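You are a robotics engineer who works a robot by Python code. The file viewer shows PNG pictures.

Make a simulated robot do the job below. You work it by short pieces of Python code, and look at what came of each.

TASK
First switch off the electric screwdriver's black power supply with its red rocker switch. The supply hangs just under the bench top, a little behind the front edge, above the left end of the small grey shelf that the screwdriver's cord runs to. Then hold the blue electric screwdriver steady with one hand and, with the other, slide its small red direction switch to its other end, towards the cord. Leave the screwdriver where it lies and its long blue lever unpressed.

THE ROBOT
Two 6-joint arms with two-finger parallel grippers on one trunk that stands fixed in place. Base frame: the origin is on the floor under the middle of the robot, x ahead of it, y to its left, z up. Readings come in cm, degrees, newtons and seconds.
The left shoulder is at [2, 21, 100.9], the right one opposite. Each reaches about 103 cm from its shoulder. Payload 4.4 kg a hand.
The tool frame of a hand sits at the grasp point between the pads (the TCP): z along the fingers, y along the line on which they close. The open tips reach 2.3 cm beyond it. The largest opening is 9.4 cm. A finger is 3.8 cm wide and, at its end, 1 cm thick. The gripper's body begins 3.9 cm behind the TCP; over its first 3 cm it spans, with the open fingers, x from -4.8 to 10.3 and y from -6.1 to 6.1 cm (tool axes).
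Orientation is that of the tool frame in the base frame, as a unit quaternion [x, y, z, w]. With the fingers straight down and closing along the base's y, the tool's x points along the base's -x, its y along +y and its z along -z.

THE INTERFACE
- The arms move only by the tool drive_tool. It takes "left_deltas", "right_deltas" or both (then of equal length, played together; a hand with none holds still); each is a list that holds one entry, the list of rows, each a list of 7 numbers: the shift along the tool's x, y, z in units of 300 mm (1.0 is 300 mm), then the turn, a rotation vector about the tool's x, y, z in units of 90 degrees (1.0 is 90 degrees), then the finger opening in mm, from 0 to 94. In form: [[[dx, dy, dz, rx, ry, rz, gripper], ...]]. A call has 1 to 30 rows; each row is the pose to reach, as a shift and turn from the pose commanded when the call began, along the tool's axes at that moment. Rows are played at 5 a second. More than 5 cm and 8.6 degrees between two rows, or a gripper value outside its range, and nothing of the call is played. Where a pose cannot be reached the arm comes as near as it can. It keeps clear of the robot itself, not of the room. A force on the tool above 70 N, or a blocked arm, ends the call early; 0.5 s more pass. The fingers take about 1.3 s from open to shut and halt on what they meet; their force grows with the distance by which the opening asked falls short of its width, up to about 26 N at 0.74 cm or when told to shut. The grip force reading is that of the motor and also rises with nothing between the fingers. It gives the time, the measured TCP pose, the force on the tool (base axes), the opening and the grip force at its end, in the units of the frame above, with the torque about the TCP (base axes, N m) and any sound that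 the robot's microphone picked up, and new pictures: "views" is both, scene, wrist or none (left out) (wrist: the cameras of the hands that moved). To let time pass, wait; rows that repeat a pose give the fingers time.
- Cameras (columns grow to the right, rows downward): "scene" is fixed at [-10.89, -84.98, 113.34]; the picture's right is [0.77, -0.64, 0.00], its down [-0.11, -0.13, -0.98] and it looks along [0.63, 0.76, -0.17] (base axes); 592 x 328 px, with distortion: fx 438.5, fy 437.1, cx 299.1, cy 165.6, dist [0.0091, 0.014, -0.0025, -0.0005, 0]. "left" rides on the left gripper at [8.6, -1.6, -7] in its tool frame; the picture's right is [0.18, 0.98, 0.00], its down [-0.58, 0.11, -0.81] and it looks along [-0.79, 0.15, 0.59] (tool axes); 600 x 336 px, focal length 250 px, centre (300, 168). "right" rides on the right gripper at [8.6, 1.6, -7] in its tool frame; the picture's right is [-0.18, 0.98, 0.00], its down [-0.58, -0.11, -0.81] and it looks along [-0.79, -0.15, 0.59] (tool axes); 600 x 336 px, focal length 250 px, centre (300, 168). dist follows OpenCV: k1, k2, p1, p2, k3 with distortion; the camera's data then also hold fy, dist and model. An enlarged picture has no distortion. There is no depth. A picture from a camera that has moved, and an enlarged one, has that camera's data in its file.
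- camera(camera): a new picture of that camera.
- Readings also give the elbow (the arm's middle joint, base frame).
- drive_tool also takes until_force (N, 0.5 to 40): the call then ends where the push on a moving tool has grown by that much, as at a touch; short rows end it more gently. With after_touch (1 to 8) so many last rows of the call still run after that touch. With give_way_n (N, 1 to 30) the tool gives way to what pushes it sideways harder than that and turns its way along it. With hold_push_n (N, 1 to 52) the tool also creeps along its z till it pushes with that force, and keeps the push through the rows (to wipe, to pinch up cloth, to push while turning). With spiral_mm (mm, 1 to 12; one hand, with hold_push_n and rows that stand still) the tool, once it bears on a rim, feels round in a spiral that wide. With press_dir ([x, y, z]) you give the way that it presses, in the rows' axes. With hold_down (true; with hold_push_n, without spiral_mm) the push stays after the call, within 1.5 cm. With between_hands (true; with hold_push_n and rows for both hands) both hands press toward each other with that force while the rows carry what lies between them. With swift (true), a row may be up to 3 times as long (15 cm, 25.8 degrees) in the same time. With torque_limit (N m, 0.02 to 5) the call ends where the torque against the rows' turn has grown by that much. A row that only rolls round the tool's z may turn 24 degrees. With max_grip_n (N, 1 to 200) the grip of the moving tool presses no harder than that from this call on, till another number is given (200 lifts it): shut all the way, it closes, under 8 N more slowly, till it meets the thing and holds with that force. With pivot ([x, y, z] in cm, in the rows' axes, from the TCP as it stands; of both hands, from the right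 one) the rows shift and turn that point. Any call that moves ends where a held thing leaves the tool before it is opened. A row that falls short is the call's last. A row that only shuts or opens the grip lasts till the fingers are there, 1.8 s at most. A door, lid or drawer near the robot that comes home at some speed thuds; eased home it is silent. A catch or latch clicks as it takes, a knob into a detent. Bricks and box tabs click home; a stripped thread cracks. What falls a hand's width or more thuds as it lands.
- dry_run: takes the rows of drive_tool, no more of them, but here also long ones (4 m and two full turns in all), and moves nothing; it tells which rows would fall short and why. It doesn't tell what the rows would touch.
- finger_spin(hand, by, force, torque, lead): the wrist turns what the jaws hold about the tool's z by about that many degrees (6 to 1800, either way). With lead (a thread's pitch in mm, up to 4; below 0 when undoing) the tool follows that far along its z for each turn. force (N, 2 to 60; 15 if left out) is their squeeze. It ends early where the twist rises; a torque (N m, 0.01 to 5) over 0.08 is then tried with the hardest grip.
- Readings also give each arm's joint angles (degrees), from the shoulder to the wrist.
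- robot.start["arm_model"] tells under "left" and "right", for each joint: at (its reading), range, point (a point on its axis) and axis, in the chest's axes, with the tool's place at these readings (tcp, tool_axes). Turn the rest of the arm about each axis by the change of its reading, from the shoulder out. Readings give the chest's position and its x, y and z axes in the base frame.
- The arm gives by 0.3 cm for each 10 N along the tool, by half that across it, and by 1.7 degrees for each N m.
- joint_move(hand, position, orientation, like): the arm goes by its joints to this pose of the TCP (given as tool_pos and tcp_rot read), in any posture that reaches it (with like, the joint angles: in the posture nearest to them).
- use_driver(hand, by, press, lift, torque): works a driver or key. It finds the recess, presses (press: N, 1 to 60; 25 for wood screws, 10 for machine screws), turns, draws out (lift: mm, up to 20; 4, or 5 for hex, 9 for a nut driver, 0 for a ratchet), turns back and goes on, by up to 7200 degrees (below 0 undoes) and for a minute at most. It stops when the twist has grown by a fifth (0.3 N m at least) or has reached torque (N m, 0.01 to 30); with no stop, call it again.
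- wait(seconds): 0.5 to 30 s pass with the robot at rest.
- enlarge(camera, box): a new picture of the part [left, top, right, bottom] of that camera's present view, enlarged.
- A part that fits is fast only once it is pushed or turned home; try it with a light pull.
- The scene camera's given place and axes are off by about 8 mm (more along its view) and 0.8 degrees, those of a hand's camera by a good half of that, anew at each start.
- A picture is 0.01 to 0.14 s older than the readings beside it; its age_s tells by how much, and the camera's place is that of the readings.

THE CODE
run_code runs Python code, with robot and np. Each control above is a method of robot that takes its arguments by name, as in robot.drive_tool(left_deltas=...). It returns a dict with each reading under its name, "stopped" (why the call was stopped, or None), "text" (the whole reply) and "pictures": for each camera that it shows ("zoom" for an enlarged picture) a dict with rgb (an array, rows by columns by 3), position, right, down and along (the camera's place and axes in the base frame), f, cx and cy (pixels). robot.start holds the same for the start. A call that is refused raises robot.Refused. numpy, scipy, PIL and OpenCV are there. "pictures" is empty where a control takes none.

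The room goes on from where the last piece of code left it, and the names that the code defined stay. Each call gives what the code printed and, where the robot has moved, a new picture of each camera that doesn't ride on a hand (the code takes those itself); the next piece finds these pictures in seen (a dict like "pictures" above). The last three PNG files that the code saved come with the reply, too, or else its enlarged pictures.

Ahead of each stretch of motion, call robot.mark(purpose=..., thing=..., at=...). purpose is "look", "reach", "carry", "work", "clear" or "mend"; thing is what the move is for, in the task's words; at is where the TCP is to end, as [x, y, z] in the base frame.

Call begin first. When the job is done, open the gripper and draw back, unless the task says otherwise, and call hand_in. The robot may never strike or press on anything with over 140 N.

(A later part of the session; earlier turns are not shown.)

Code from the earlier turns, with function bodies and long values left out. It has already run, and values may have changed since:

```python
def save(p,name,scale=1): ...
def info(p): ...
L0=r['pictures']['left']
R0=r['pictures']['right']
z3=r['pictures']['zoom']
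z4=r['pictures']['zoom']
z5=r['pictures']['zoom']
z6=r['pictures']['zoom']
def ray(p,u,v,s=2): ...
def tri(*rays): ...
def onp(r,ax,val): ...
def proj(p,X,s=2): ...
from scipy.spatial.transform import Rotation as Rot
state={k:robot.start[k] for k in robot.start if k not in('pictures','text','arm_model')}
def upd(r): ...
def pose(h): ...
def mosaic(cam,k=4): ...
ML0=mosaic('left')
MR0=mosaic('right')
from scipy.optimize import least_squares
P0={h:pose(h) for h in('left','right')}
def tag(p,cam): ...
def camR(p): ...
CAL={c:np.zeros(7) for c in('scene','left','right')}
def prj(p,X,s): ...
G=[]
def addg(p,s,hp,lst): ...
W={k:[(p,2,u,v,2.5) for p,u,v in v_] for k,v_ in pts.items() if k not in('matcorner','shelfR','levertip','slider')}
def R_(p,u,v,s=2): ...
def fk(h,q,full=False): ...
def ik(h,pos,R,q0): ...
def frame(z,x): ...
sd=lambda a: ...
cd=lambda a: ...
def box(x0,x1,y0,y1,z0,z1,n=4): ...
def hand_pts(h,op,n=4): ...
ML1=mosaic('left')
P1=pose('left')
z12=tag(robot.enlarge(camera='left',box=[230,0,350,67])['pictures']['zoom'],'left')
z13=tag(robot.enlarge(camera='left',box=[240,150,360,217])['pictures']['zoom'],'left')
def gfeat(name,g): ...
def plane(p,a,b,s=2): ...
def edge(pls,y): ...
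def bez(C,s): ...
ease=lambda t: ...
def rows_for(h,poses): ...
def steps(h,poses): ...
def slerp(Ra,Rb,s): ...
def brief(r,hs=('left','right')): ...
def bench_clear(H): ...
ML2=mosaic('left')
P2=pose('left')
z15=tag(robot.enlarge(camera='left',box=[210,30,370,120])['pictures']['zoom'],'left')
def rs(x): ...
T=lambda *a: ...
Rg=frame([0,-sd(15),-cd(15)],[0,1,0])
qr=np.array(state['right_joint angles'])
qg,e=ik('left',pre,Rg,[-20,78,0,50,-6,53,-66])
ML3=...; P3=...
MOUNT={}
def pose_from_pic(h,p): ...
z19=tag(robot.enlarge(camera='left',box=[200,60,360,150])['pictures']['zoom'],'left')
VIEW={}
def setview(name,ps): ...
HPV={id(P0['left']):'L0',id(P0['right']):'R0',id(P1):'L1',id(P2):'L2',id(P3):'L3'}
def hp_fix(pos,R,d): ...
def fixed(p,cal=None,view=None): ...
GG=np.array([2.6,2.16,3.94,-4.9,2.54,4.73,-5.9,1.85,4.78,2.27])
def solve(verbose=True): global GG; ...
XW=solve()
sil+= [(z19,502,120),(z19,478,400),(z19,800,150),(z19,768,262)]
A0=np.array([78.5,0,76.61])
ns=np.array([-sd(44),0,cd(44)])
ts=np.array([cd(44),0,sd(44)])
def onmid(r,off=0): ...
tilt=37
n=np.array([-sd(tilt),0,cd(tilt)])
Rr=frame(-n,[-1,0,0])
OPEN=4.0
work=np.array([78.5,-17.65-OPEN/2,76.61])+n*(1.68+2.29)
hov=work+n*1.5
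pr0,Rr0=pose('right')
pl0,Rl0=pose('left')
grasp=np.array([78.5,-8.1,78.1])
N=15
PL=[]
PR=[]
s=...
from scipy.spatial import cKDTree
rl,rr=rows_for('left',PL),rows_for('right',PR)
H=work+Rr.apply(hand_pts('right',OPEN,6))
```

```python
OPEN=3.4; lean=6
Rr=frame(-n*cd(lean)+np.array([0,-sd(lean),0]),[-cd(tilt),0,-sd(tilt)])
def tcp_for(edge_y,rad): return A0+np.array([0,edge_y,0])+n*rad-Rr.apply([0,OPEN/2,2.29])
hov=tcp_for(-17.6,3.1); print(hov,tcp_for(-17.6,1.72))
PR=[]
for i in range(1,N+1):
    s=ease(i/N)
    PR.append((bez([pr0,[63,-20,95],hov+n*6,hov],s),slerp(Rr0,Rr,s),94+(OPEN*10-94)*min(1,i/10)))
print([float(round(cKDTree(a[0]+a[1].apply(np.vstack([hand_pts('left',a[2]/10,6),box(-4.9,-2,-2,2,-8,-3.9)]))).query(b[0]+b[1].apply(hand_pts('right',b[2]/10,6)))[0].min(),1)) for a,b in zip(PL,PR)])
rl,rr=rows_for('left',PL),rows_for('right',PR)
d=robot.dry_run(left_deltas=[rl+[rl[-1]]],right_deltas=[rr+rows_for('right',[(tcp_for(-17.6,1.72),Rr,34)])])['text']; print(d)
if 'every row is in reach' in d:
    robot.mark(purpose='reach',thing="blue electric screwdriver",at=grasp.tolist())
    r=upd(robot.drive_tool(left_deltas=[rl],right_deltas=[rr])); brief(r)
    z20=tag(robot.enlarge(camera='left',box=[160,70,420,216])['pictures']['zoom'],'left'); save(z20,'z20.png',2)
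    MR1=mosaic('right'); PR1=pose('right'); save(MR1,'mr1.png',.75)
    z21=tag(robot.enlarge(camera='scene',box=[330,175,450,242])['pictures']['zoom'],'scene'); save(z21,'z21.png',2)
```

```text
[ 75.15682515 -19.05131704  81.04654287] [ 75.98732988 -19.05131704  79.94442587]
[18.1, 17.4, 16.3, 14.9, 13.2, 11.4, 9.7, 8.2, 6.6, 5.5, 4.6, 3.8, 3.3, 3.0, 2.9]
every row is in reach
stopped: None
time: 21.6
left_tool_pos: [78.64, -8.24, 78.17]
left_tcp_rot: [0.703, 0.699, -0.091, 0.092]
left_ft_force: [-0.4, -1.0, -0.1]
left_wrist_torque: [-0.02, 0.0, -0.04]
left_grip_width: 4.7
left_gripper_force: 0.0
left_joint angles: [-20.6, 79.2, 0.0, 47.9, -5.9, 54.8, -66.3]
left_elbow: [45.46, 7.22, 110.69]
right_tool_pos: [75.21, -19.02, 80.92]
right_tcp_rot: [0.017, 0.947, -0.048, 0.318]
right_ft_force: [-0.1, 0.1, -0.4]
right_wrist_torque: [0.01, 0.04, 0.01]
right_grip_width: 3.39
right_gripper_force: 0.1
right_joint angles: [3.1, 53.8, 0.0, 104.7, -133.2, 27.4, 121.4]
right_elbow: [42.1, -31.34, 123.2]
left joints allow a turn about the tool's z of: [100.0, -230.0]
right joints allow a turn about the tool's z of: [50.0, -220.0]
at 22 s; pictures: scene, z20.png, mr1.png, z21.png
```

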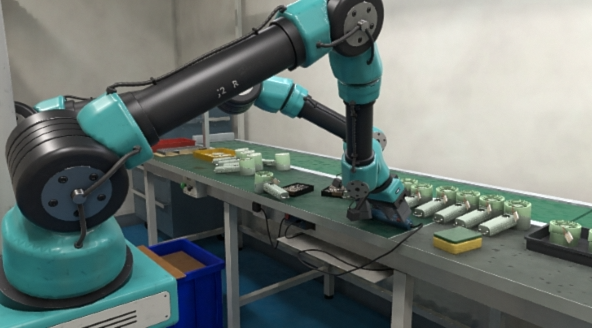

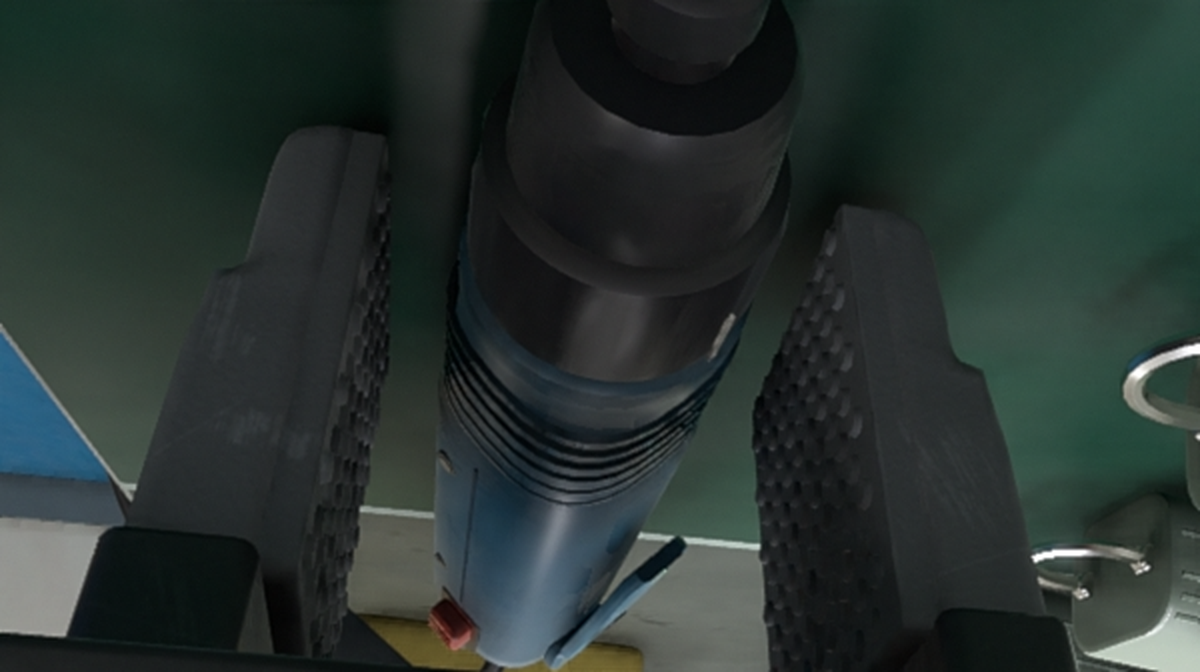

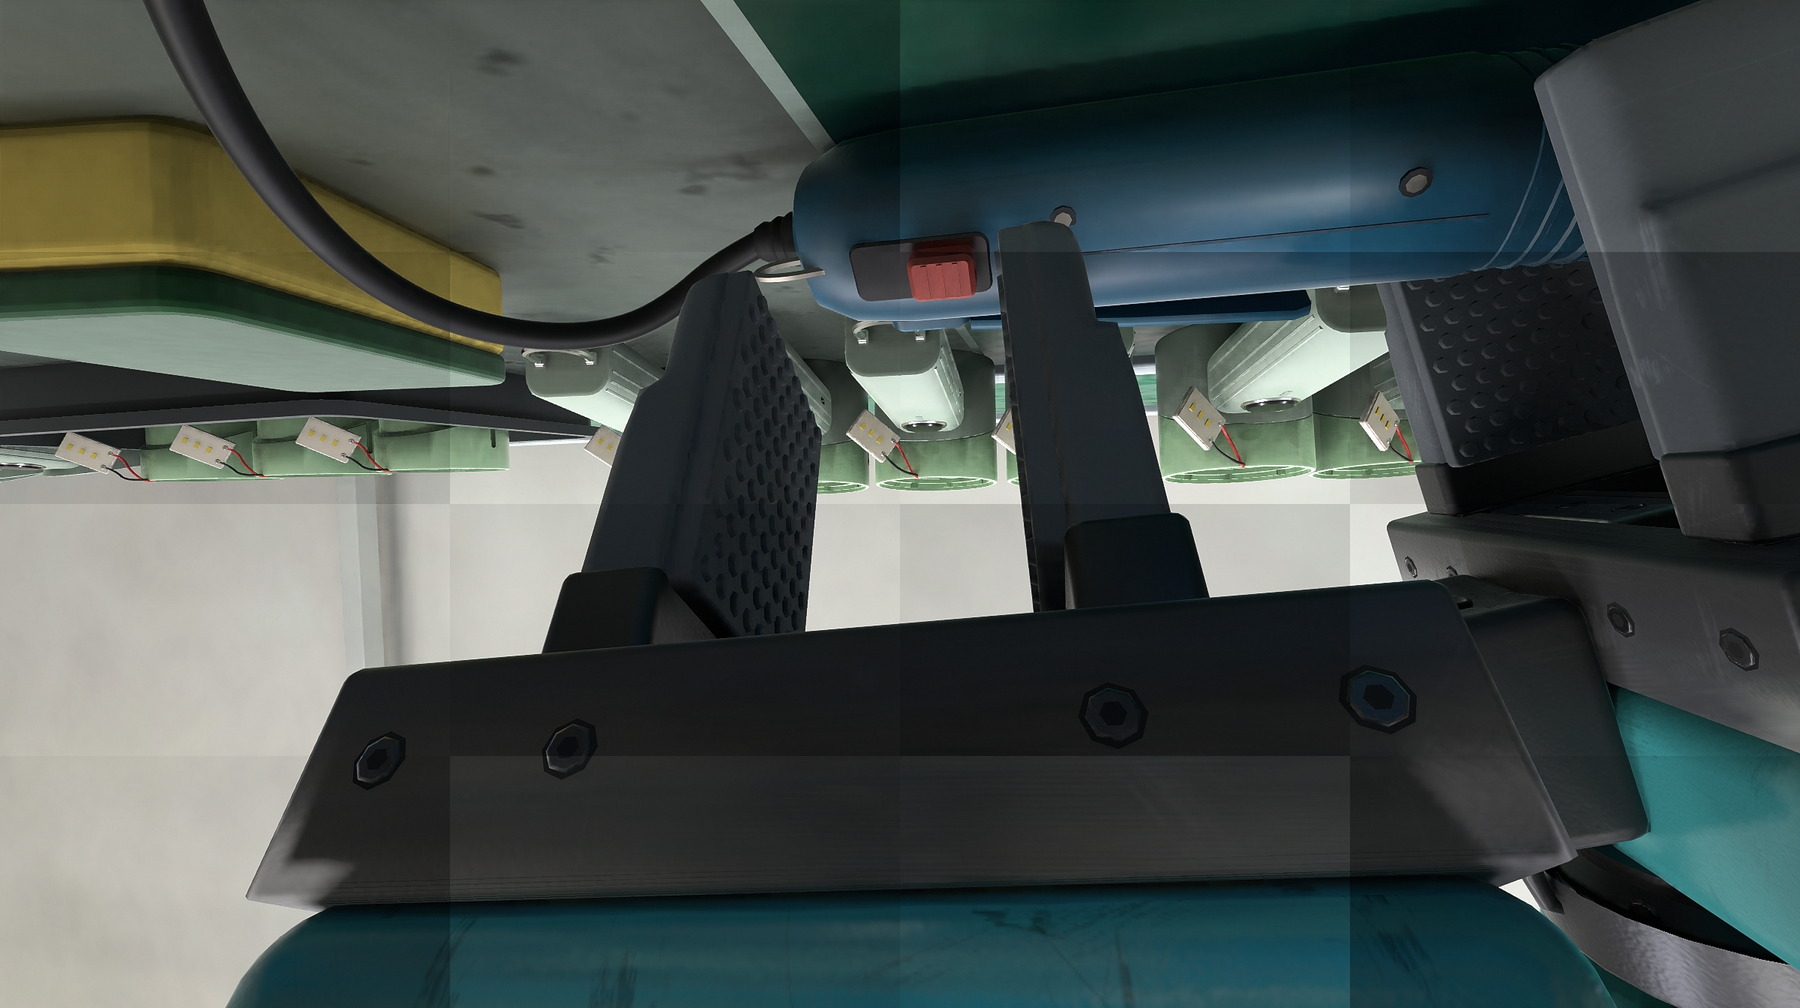

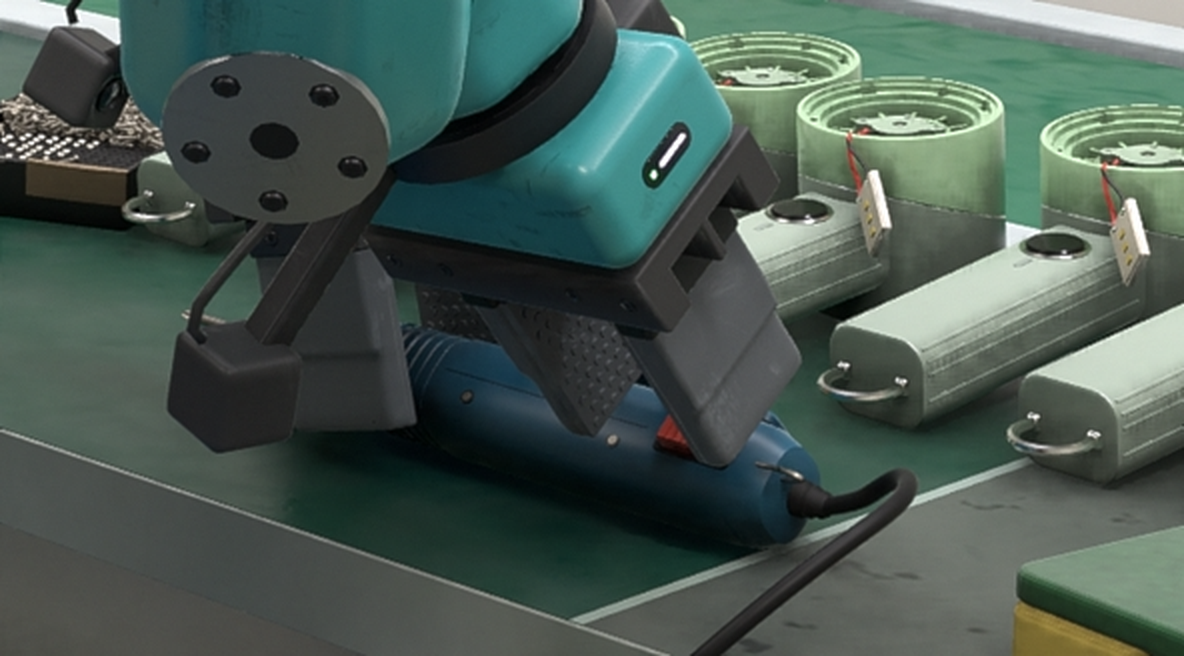

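```python
for k in ('rivet1','rivet2','line_a','line_b'): print(k,proj(fixed(z20),XW[k]),proj(fixed(MR1),XW[k],.75))
P4=pose('left'); setview('L4',[z20]); setview('R1',[MR1]); HPV[id(P4)]='L4'; HPV[id(PR1)]='R1'
W['rivet2']+= [(z20,2,445.5,462,3),(MR1,.75,1415.5,182,2)]; W['line_b']+=[(z20,2,476.5,468,2.5),(MR1,.75,1489,214,2)]; W['rivet1']+=[(MR1,.75,1064,217,2.5)]; W['line_a']+=[(z20,2,463,597,3)]
addg(MR1,.75,P4,[(('s',2,-1),1411,567,4),(('s',-1,-1),1620,620,4),(('s',-2,-1),1739,650,4)])
XW=solve()
sil2=[(z20,440,420),(z20,435,530),(z20,680,462),(z20,645,522),(MR1,1000*2/.75,113*2/.75),(MR1,1400*2/.75,63*2/.75),(MR1,1150*2/.75,302*2/.75),(MR1,1400*2/.75,280*2/.75)]
sil+=sil2
s=least_squares(rs,[78.5,76.5,0,1.6]); print(s.x.round(3),s.fun.round(2)); AX=s.x
print('left tcp',hp_fix(*P4,VIEW['L4'])[0].round(2),'right tcp',hp_fix(*PR1,VIEW['R1'])[0].round(2))
```

```text
rivet1 [435.5 560.2] [1061.1  221.8]
rivet2 [437.7 459.9] [1418.6  185.1]
line_a [455.8 600.2] [1012.6  264.9]
line_b [466.8 466.4] [1491.6  218.8]
rivet1 [ 77.04 -16.6   77.23] [[0.4, -0.1], [0.9, -1.2], [0.2, -0.2], [1.2, -0.8], [-0.1, -0.3], [-1.5, 0.6]]
rivet2 [ 77.04 -11.61  77.25] [[-0.2, -0.0], [-0.3, 0.2], [-0.3, 0.3], [-0.1, 0.5], [0.6, 1.2], [0.1, -0.8], [0.7, -0.5]]
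line_a [ 77.47 -17.41  77.71] [[-0.0, 0.5], [-0.9, -0.1], [1.3, 1.0], [-0.9, 0.1], [-0.2, -0.8], [-0.8, 3.2]]
line_b [ 77.44 -10.5   77.7 ] [[-0.2, 0.7], [0.9, -0.2], [-1.1, -0.8], [0.2, -0.5], [1.3, 0.5], [-0.9, -0.7], [-0.0, 0.4]]
shelfL [71.81 26.49 60.82] [[-1.0, 0.5], [-0.3, 0.3]]
shelfR [ 72.21 -15.66  60.79] [[-1.2, -0.2], [-0.5, 1.3], [0.2, -0.7], [-1.3, 0.2]]
led [75.94 22.88 68.41] [[0.4, -0.0], [0.1, -0.6], [0.1, 1.0]]
O [76.03 19.34 66.26] [[-0.0, -1.4], [-1.0, 0.5], [-0.7, -0.3]]
scene [-0.189  0.879  0.053 -0.777 -0.079 -0.12   0.001]
left [ 0.514 -0.326 -1.136  0.141  0.059  0.037  0.   ]
right [-0.016  0.167  0.479 -0.562 -0.298 -0.028  0.001]
L0 [ 0.02 -0.   -0.01  0.01 -0.    0.02]
R0 [-0.01  0.01 -0.03  0.   -0.01  0.01]
L1 [ 0.03  0.02 -0.01  0.    0.07  0.04]
L2 [-0.05  0.01  0.01  0.    0.01 -0.02]
L3 [ 0.13 -0.03  0.02 -0.01 -0.04  0.02]
L4 [-0.04 -0.01 -0.03 -0.02  0.   -0.  ]
R1 [-0.03 -0.01  0.06  0.02 -0.    0.01]
g [ 2.62  2.16  3.94 -4.84  2.55  4.71 -5.85  1.85  4.78  2.29] cost 18.56446471398739
[78.559 76.597  0.001  1.616] [-0.09 -0.09 -0.08 -0.09 -0.1  -0.1  -0.06 -0.03 -0.01 -0.07 -0.05  0.05  0.08  0.    0.1   0.07  0.08  0.12  0.05  0.08  0.03  0.03  0.05 -0.01  0.09  0.05
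  0.    0.01 -0.06 -0.04]
left tcp [78.6  -8.25 78.14] right tcp [ 75.18 -19.03  80.98]
at 22 s; pictures: none, as the robot has not moved
```

```python
p,R=pose('left')
robot.mark(purpose='work',thing="blue electric screwdriver",at=p.tolist())
poses=[(p+np.array([-.04,0,0]),R,g) for g in (40,34,28,20,0)]
r=upd(robot.drive_tool(left_deltas=[rows_for('left',poses)])); brief(r)
z22=tag(robot.enlarge(camera='left',box=[160,70,420,216])['pictures']['zoom'],'left'); save(z22,'z22.png',2)
z23=tag(robot.enlarge(camera='right',box=[220,0,540,180])['pictures']['zoom'],'right'); z23['view']='R1'; save(z23,'z23.png',2)
for k in ('rivet1','rivet2','line_b'): print(k,proj(fixed(z23),XW[k]))
```

```text
stopped: None
time: 23.6
left_tool_pos: [78.65, -8.2, 78.13]
left_tcp_rot: [0.702, 0.7, -0.091, 0.092]
left_ft_force: [0.2, 0.2, 0.2]
left_mean force: [0.2, 0.39, -0.11]
left_wrist_torque: [0.07, 0.02, 0.0]
left_grip_width: 3.11
left_gripper_force: 25.4
left_joint angles: [-20.5, 79.0, 0.0, 48.4, -5.9, 54.6, -66.1]
left_elbow: [45.73, 7.42, 111.05]
right_tool_pos: [75.2, -19.04, 80.95]
right_tcp_rot: [0.017, 0.947, -0.048, 0.318]
right_ft_force: [-0.2, -0.3, 0.4]
right_mean force: [-0.06, 0.11, 0.08]
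right_wrist_torque: [-0.03, 0.0, -0.01]
right_grip_width: 3.39
right_gripper_force: 0.0
right_joint angles: [3.1, 53.8, 0.0, 104.7, -133.2, 27.4, 121.4]
right_elbow: [42.1, -31.34, 123.2]
left joints allow a turn about the tool's z of: [100.0, -230.0]
rivet1 [505.1 268.5]
rivet2 [945.3 223.3]
line_b [1035.8  264.4]
at 24 s; pictures: scene, z22.png, z23.png
```

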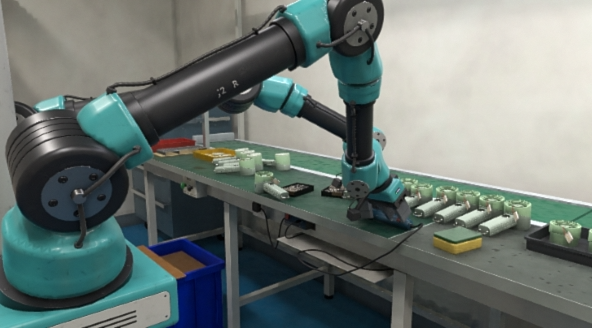

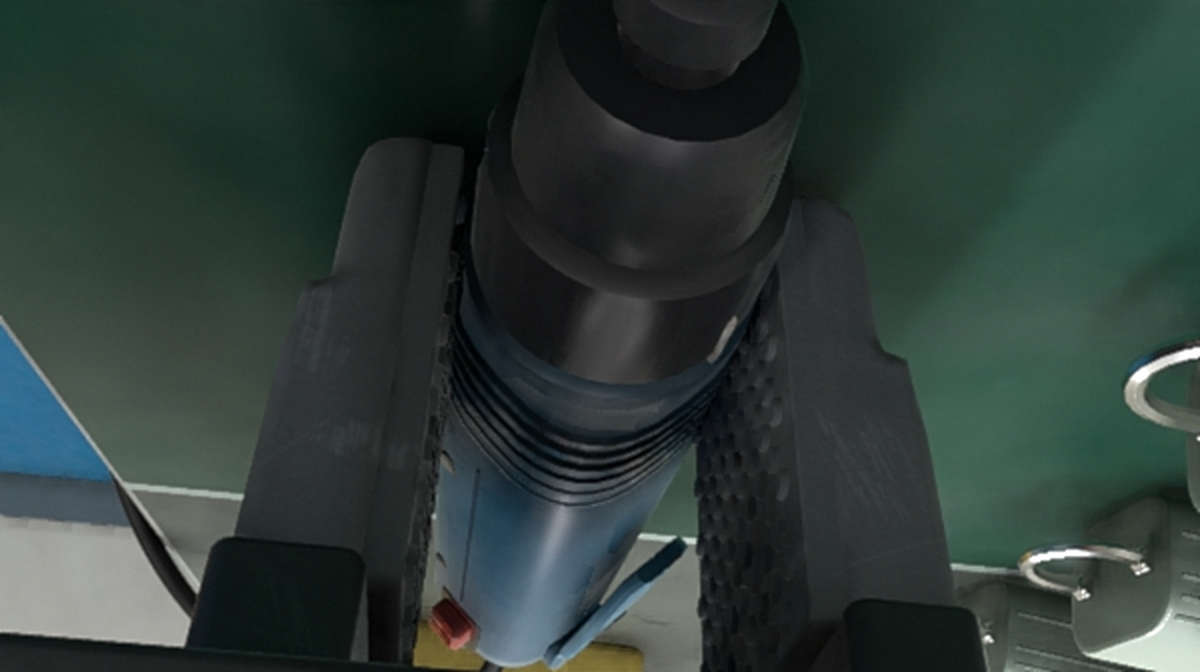

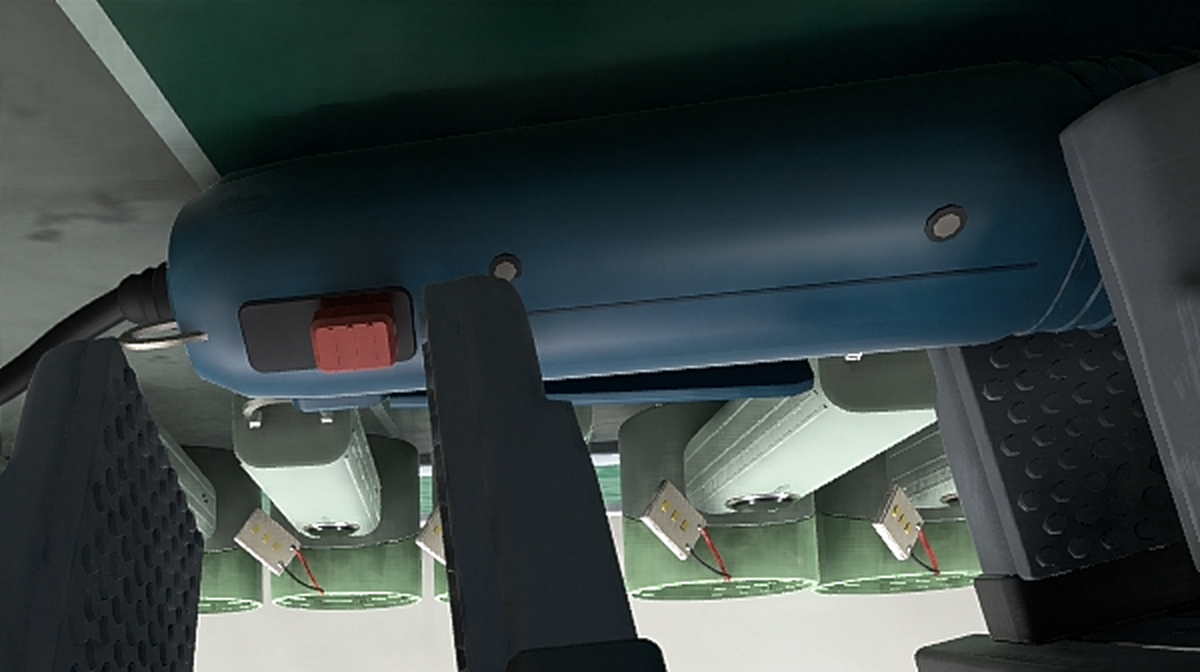

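```python
A0=np.array([78.57,0,76.6])
def edge_info(d=VIEW['R1']):
    t,R=hp_fix(*pose('right'),d); e=t+R.apply([0,state['right_grip_width']/2+.07,2.29]); return e,(e-A0)@n
e,rad=edge_info(); print(e.round(2),rad)
print([ (c.round(2),round((c-A0)@n,2)) for c in (T((z4,384,344),(z5,252,267),(z3,679,389),(z23,392,317))[0],T((z4,389,399),(z5,252,306),(z3,696,358),(z23,395,366))[0])])
p,R=pose('right'); dn=rad-1.73
poses=[(p-n*dn*s,R,34) for s in (.15,.4,.65,.82,.93,1)]
robot.mark(purpose='reach',thing="small red direction switch",at=poses[-1][0].round(2).tolist())
r=upd(robot.drive_tool(right_deltas=[rows_for('right',poses)],until_force=3)); brief(r)
print(edge_info())
z24=tag(robot.enlarge(camera='right',box=[230,40,410,141])['pictures']['zoom'],'right'); z24['view']='R1'; save(z24,'z24.png',2)
z25=tag(robot.enlarge(camera='left',box=[225,175,325,231])['pictures']['zoom'],'left'); save(z25,'z25.png',2)
z26=tag(robot.enlarge(camera='scene',box=[365,200,425,234])['pictures']['zoom'],'scene'); save(z26,'z26.png',2)
```

```text
[ 76.65 -17.52  79.05] 3.1137166670520893
[(array([ 76.93, -18.04,  77.69]), np.float64(1.86)), (array([ 77.52, -18.06,  78.24]), np.float64(1.94))]
stopped: stopped in row 6 (right hand): the force on the tool changed by as much as was asked; the commanded pose now lies on the row's line, as far along as the tool got
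time: 25.6
left_tool_pos: [78.65, -8.2, 78.12]
left_tcp_rot: [0.702, 0.7, -0.091, 0.092]
left_ft_force: [0.8, -0.2, -0.4]
left_wrist_torque: [0.14, -0.01, 0.1]
left_grip_width: 3.11
left_gripper_force: 25.3
left_joint angles: [-20.5, 79.0, 0.0, 48.3, -5.9, 54.6, -66.1]
left_elbow: [45.73, 7.42, 111.05]
right_tool_pos: [76.03, -19.06, 79.95]
right_tcp_rot: [0.017, 0.947, -0.048, 0.318]
right_ft_force: [-0.6, 0.7, -0.6]
right_wrist_torque: [-0.03, 0.01, 0.05]
right_grip_width: 3.39
right_gripper_force: 0.1
right_joint angles: [3.4, 55.4, 0.0, 102.8, -133.2, 27.1, 121.1]
right_elbow: [42.58, -31.11, 121.73]
right joints allow a turn about the tool's z of: [50.0, -290.0]
stopped in row 6 (right hand): the force on the tool changed by as much as was asked; the commanded pose now lies on the row's line, as far along as the tool got
(array([ 77.48377385, -17.54252319,  78.05481569]), np.float64(1.8155746877885972))
at 26 s; pictures: scene, z24.png, z25.png, z26.png
```

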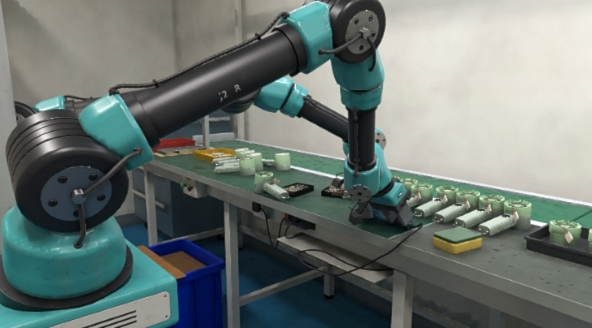

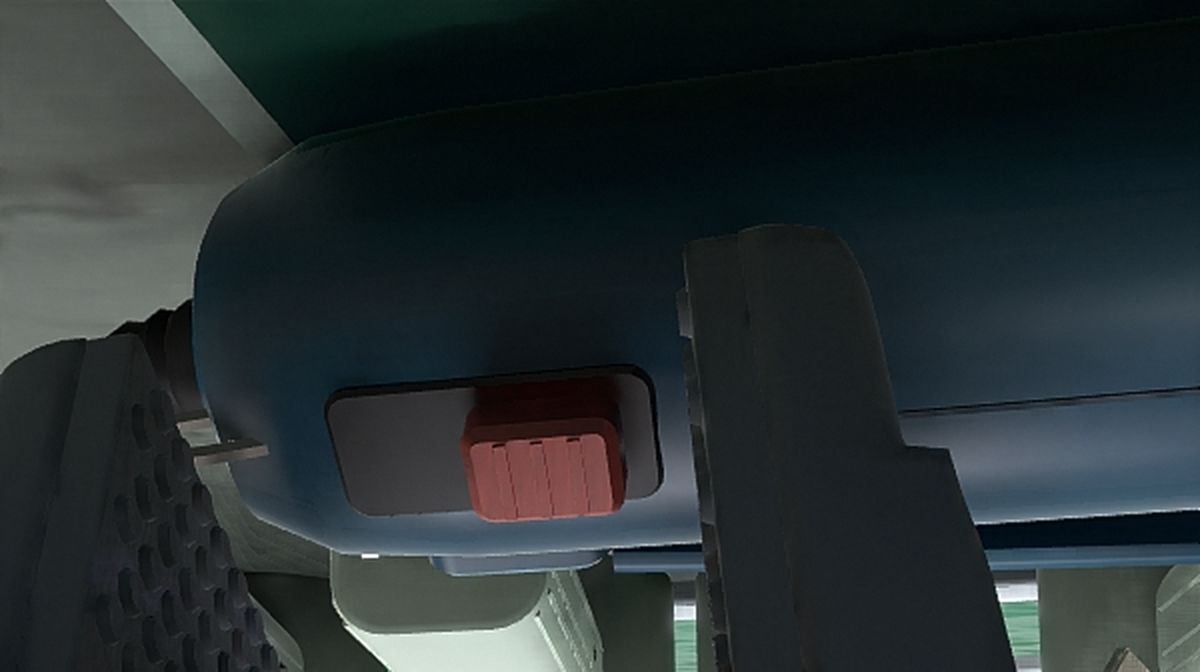

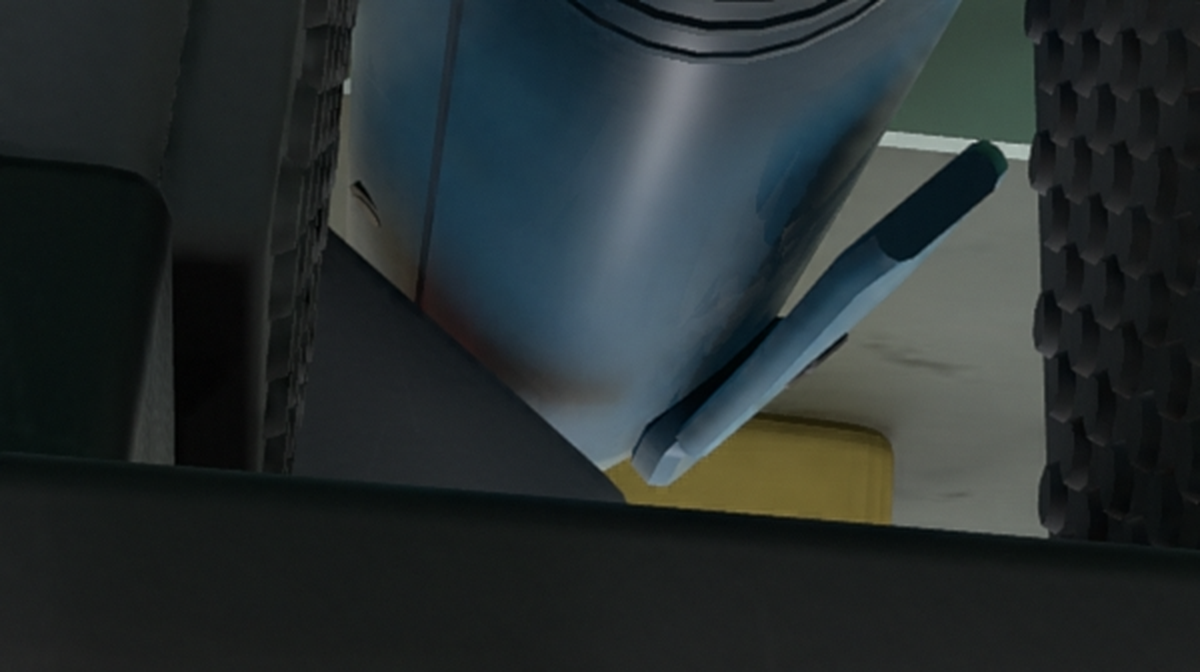

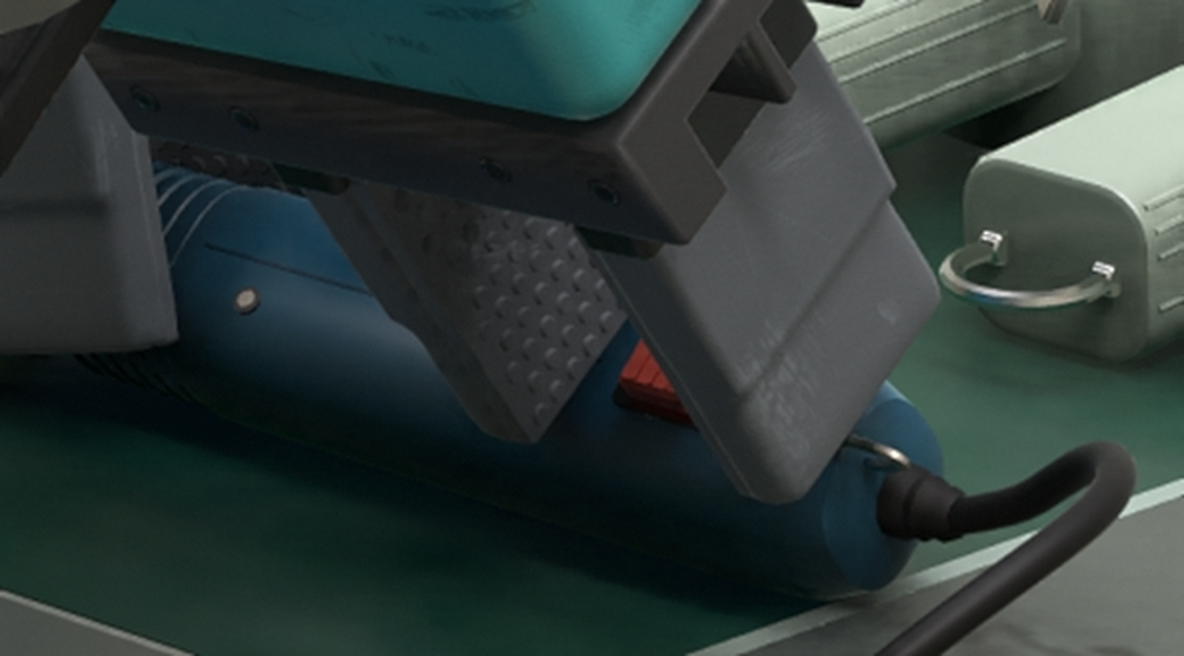

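```python
for nm,obs in dict(
  near_bit=[(z4,384,346),(z5,250,267),(z3,680,387),(z23,388,322),(z24,609,433)],
  far_bit=[(z4,388,398),(z5,250,304),(z3,696,359),(z23,394,367),(z24,618,513)],
  near_cord=[(z4,311,355),(z3,722,401),(z23,315,328),(z24,467,444)],
  plate_near_cord=[(z4,243,355),(z5,160,252),(z3,771,434),(z23,238,305),(z24,322,398)],
  plate_far_cord=[(z4,249,424),(z5,160,299),(z3,796,388),(z23,253,374),(z24,350,517)],
  plate_near_bit=[(z4,397,334),(z5,276,266),(z3,672,401),(z23,412,289),(z24,652,370)]).items():
    X,e=T(*obs); print(nm,X,e,'rad along n %.2f'%((X-A0)@n),'along ns %.2f'%((X-A0)@ns))
t,R=hp_fix(*pose('right'),VIEW['R1'])
for nm,uv in dict(padcorner=(686,241),tip1=(745,229),tip2=(800,224),tip3=(835,233)).items():
    o,d=R_(z24,*uv); o=R.inv().apply(o-t); d=R.inv().apply(d); X=o+d*(1.85-o[0])/d[0]; Xw=t+R.apply([0,X[1],X[2]]); print(nm,X.round(2),'y %.2f rad %.2f'%(Xw[1],(Xw-A0)@n))
```

```text
near_bit [ 76.9  -18.08  77.78] [0.07, 0.13, 0.07, 0.03, 0.11] rad along n 1.95 along ns 2.01
far_bit [ 77.47 -18.09  78.27] [0.05, 0.04, 0.03, 0.02, 0.09] rad along n 2.00 along ns 1.97
near_cord [ 76.91 -19.12  77.79] [0.06, 0.06, 0.05, 0.09] rad along n 1.95 along ns 2.01
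plate_near_cord [ 77.1  -20.19  77.35] [0.03, 0.02, 0.04, 0.03, 0.09] rad along n 1.48 along ns 1.56
plate_far_cord [ 77.83 -20.2   78.11] [0.02, 0.02, 0.02, 0.03, 0.07] rad along n 1.65 along ns 1.60
plate_near_bit [ 77.06 -17.81  77.38] [0.02, 0.06, 0.04, 0.03, 0.07] rad along n 1.53 along ns 1.61
padcorner [1.85 1.79 2.28] y -17.52 rad 1.82
tip1 [1.85 2.16 2.31] y -17.16 rad 1.76
tip2 [1.85 2.48 2.27] y -16.82 rad 1.77
tip3 [1.85 2.68 2.12] y -16.62 rad 1.89
at 26 s; pictures: none, as the robot has not moved
```

```python
K=[(T((z4,243,355),(z5,160,252),(z3,771,434),(z23,238,305))[0],(322,398)),(T((z4,249,424),(z5,160,299),(z3,796,388),(z23,253,374))[0],(350,517)),(T((z4,397,334),(z5,276,266),(z3,672,401),(z23,412,289))[0],(652,370)),(T((z3,812,427),(z4,210,397),(z5,139,272),(z23,207,337))[0],(269,450))]
for dd in (0,.05,.1,.15,.2):
    F=fixed(z24); F['position']=F['position']-n*dd
    print(dd,[(prj(F,X,2)-uv).round(0).tolist() for X,uv in K])
print(proj(fixed(z26),XW['rivet2']),proj(fixed(z26),XW['line_b']),'obs (246,300) (204,245)')
for a,uv in ((2,(145,99)),(1,(245,119)),(-1,(495,170)),(-2,(603,191))): print(proj(fixed(z26),t+R.apply(gfeat(('s',a,0),GG))),uv)
print(proj(fixed(z26),t+R.apply([1.85,1.79,2.28])),'obs (534,443)')
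```

```text
0 [[5.0, -17.0], [8.0, -10.0], [5.0, -14.0], [4.0, -15.0]]
0.05 [[4.0, -12.0], [7.0, -5.0], [5.0, -9.0], [2.0, -10.0]]
0.1 [[3.0, -8.0], [6.0, -0.0], [5.0, -4.0], [1.0, -6.0]]
0.15 [[2.0, -3.0], [5.0, 4.0], [4.0, 0.0], [0.0, -1.0]]
0.2 [[1.0, 2.0], [4.0, 9.0], [4.0, 5.0], [-1.0, 3.0]]
[249.8 299. ] [208.7 244.2] obs (246,300) (204,245)
[151.9  91.8] (145, 99)
[251.  111.9] (245, 119)
[503. 163.] (495, 170)
[611.6 185.1] (603, 191)
[540.6 438.4] obs (534,443)
at 26 s; pictures: none, as the robot has not moved
```

```python
p,R=pose('right')
ds=[.15,.35,.55,.72,.88,1.04,1.2,1.34,1.46,1.56]
poses=[(p+np.array([0,-d,0])+n*.02,R,34) for d in ds]
robot.mark(purpose='work',thing="small red direction switch",at=(p+np.array([0,-1.4,0])).round(2).tolist())
r=upd(robot.drive_tool(right_deltas=[rows_for('right',poses)],until_force=10)); brief(r)
z27=tag(robot.enlarge(camera='right',box=[230,40,410,141])['pictures']['zoom'],'right'); z27['view']='R1'; save(z27,'z27.png',2)
z28=tag(robot.enlarge(camera='left',box=[160,70,420,216])['pictures']['zoom'],'left'); save(z28,'z28.png',2)
z29=tag(robot.enlarge(camera='scene',box=[365,200,425,234])['pictures']['zoom'],'scene'); save(z29,'z29.png',2)
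```

```text
stopped: None
time: 28.1
left_tool_pos: [78.64, -8.22, 78.12]
left_tcp_rot: [0.702, 0.7, -0.091, 0.092]
left_ft_force: [-0.1, -1.3, 1.1]
left_wrist_torque: [0.08, 0.01, -0.01]
left_grip_width: 3.11
left_gripper_force: 25.6
left_joint angles: [-20.6, 79.0, 0.0, 48.3, -6.0, 54.6, -66.1]
left_elbow: [45.88, 6.92, 111.23]
right_tool_pos: [75.93, -20.36, 79.91]
right_tcp_rot: [0.016, 0.947, -0.047, 0.318]
right_ft_force: [0.0, 3.3, 1.3]
right_wrist_torque: [0.09, -0.04, 0.06]
right_grip_width: 3.47
right_gripper_force: 1.6
right_joint angles: [4.7, 54.9, 0.0, 102.8, -134.6, 26.3, 121.2]
right_elbow: [42.61, -32.27, 121.51]
right joints allow a turn about the tool's z of: [50.0, -290.0]
heard: click
at 28 s; pictures: scene, z27.png, z28.png, z29.png
```

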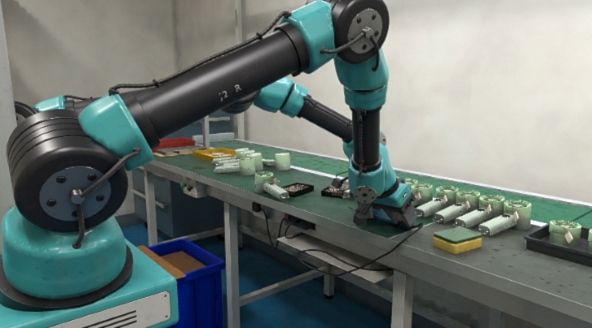

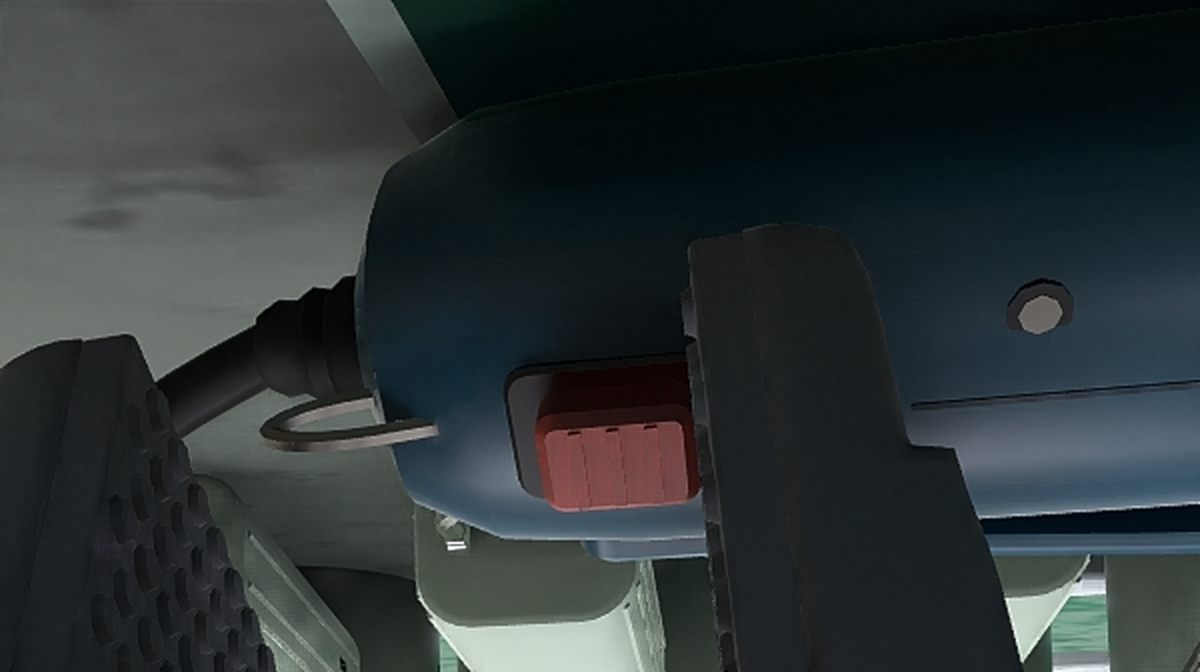

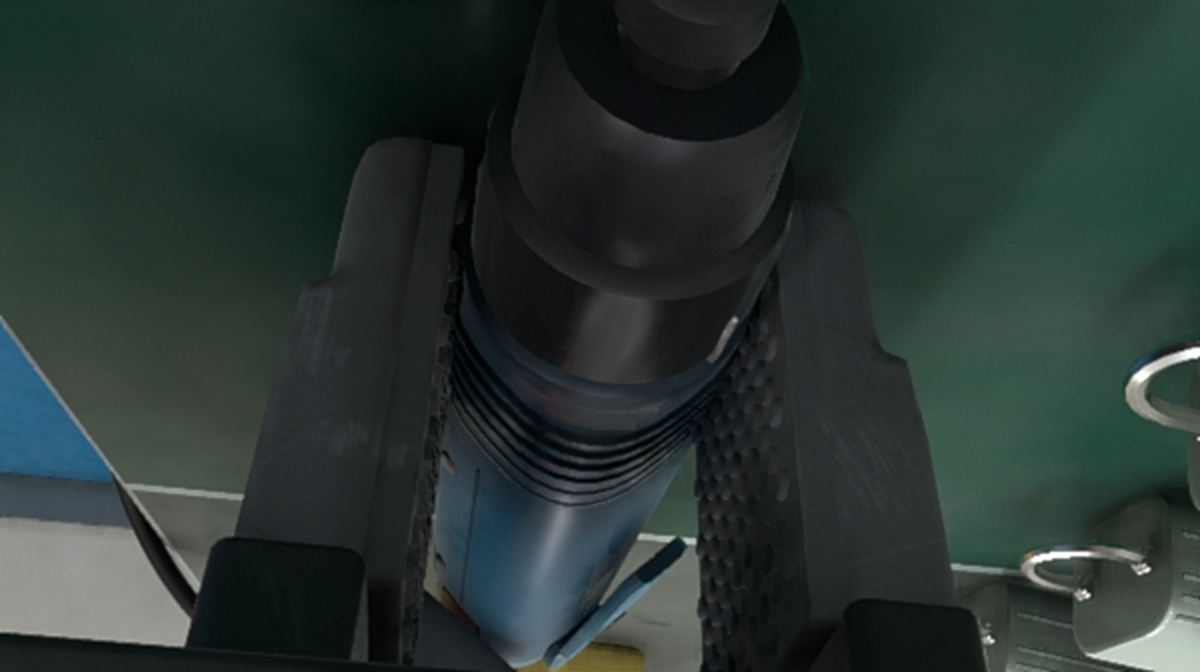

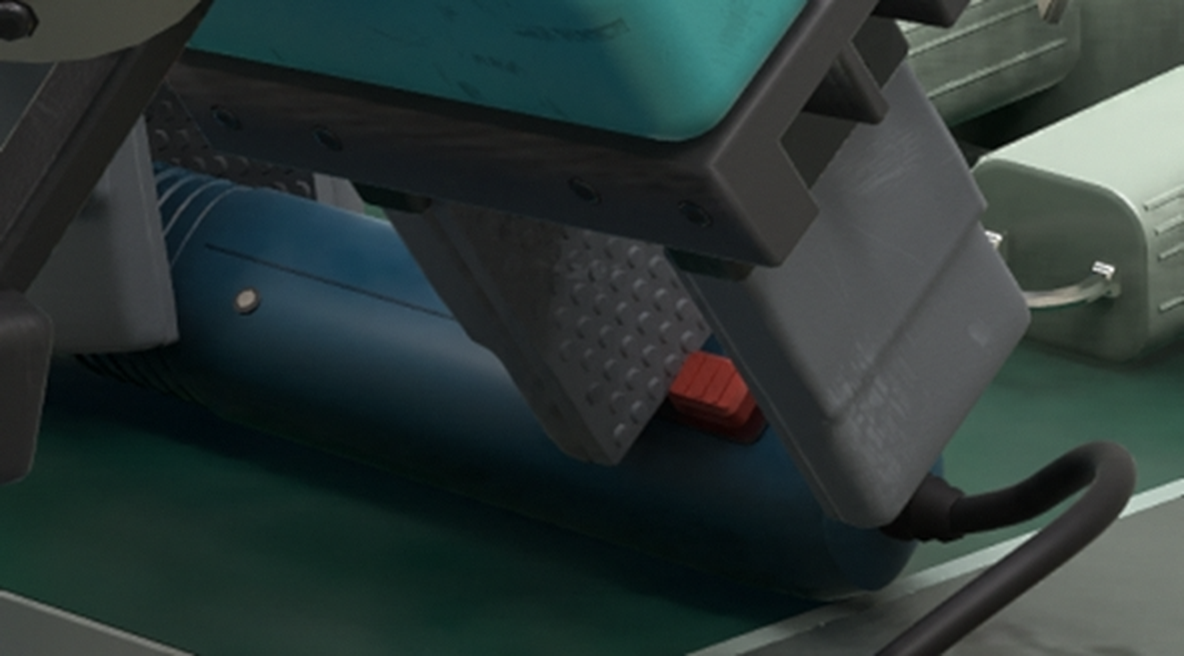

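```python
def yon(p,uv,rad,dd=.14):
    F=fixed(p); F['position']=F['position']-n*dd; o,d=ray(F,*uv); X=o+d*(rad+(A0-o)@ns)/(d@ns); return X[1]
a=yon(z24,(535,444),2.0)-yon(z24,(333,455),1.6); b=yon(z27,(611,430),2.0)-yon(z27,(510,435),1.6); L=yon(z24,(658,430),1.6)-yon(z24,(333,455),1.6)
print('slider middle from cord end of plate: before %.2f, now %.2f; plate %.2f; mirror of start %.2f; travel %.2f'%(a,b,L,L-a,a-b))
```

```text
slider middle from cord end of plate: before 1.57, now 0.78; plate 2.37; mirror of start 0.80; travel 0.79
at 28 s; pictures: none, as the robot has not moved
```

```python
pr,Rr_=pose('right'); pl,Rl_=pose('left')
endr=pr+np.array([-10,-1.5,14.]); upl=-Rl_.apply([0,0,1]); endl=pl+upl*14+np.array([-3,2,0])
N=16; PL=[];PR=[]
gl=[0,0,0,32,38,45,52,58]+[60]*8
for i in range(1,N+1):
    s=ease(min(1,i/13))
    PR.append((bez([pr,pr+n*5+np.array([0,.3,0]),endr],s)+np.array([0,.3,0]),Rr_,34+26*np.clip((i-5)/6,0,1)))
    sl=ease(np.clip((i-7)/9,0,1))
    PL.append((bez([pl,pl+upl*8,endl],sl),Rl_,gl[i-1]))
print(steps('left',PL),steps('right',PR))
rl,rr=rows_for('left',PL),rows_for('right',PR)
d=robot.dry_run(left_deltas=[rl],right_deltas=[rr])['text']; print(d)
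if 'every row is in reach' in d:
    robot.mark(purpose='clear',thing="blue electric screwdriver",at=endl.round(2).tolist())
    r=upd(robot.drive_tool(left_deltas=[rl],right_deltas=[rr])); brief(r)
    save(robot.enlarge(camera='scene',box=[345,190,435,240])['pictures']['zoom'],'z30.png',2)
    save(robot.enlarge(camera='scene',box=[220,160,440,300])['pictures']['zoom'],'z31.png',2)
```

```text
[2.48 0.  ] [2.14 0.  ]
every row is in reach
stopped: None
time: 31.7
left_tool_pos: [75.6, -2.5, 91.74]
left_tcp_rot: [0.701, 0.701, -0.092, 0.091]
left_ft_force: [0.4, -0.2, 0.9]
left_wrist_torque: [-0.03, -0.01, -0.03]
left_grip_width: 6.08
left_gripper_force: 0.0
left_joint angles: [-20.8, 61.6, 0.0, 64.0, -5.8, 56.3, -66.0]
left_elbow: [42.33, 13.09, 123.58]
right_tool_pos: [66.02, -21.74, 93.93]
right_tcp_rot: [0.015, 0.947, -0.048, 0.317]
right_ft_force: [-0.8, 0.3, -0.9]
right_wrist_torque: [-0.03, -0.01, 0.01]
right_grip_width: 6.0
right_gripper_force: 0.1
right_joint angles: [0.9, 34.0, 0.0, 122.3, -126.6, 26.6, 116.2]
right_elbow: [31.56, -33.78, 134.92]
left joints allow a turn about the tool's z of: [100.0, -230.0]
right joints allow a turn about the tool's z of: [50.0, -290.0]
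at 32 s; pictures: scene, z30.png, z31.png
```

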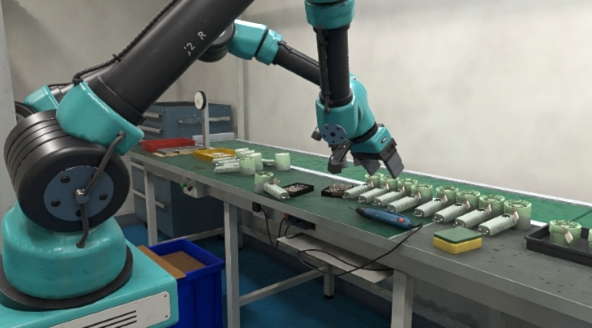

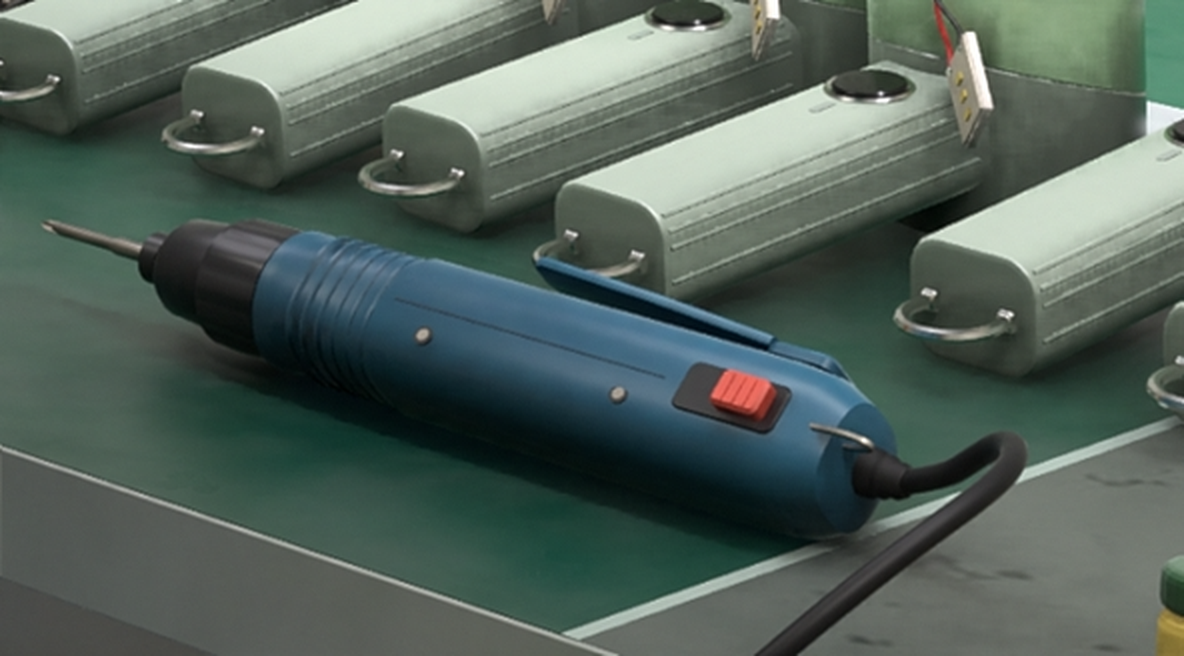

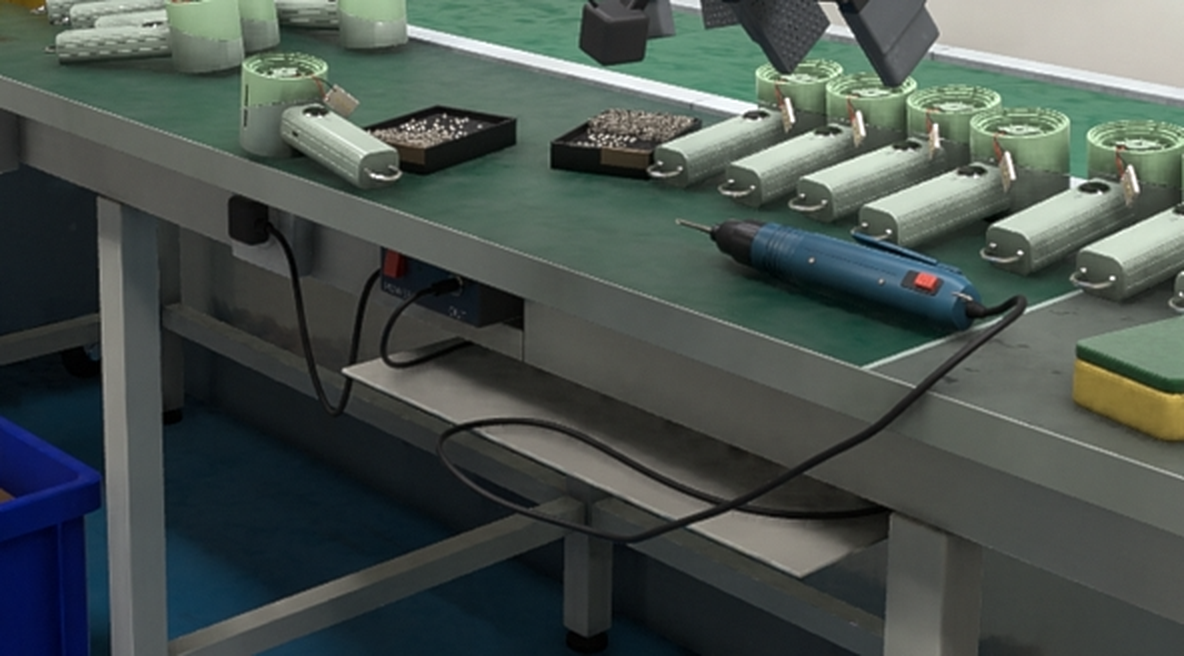

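Request:
hand_in()

```text
Handed in.
```

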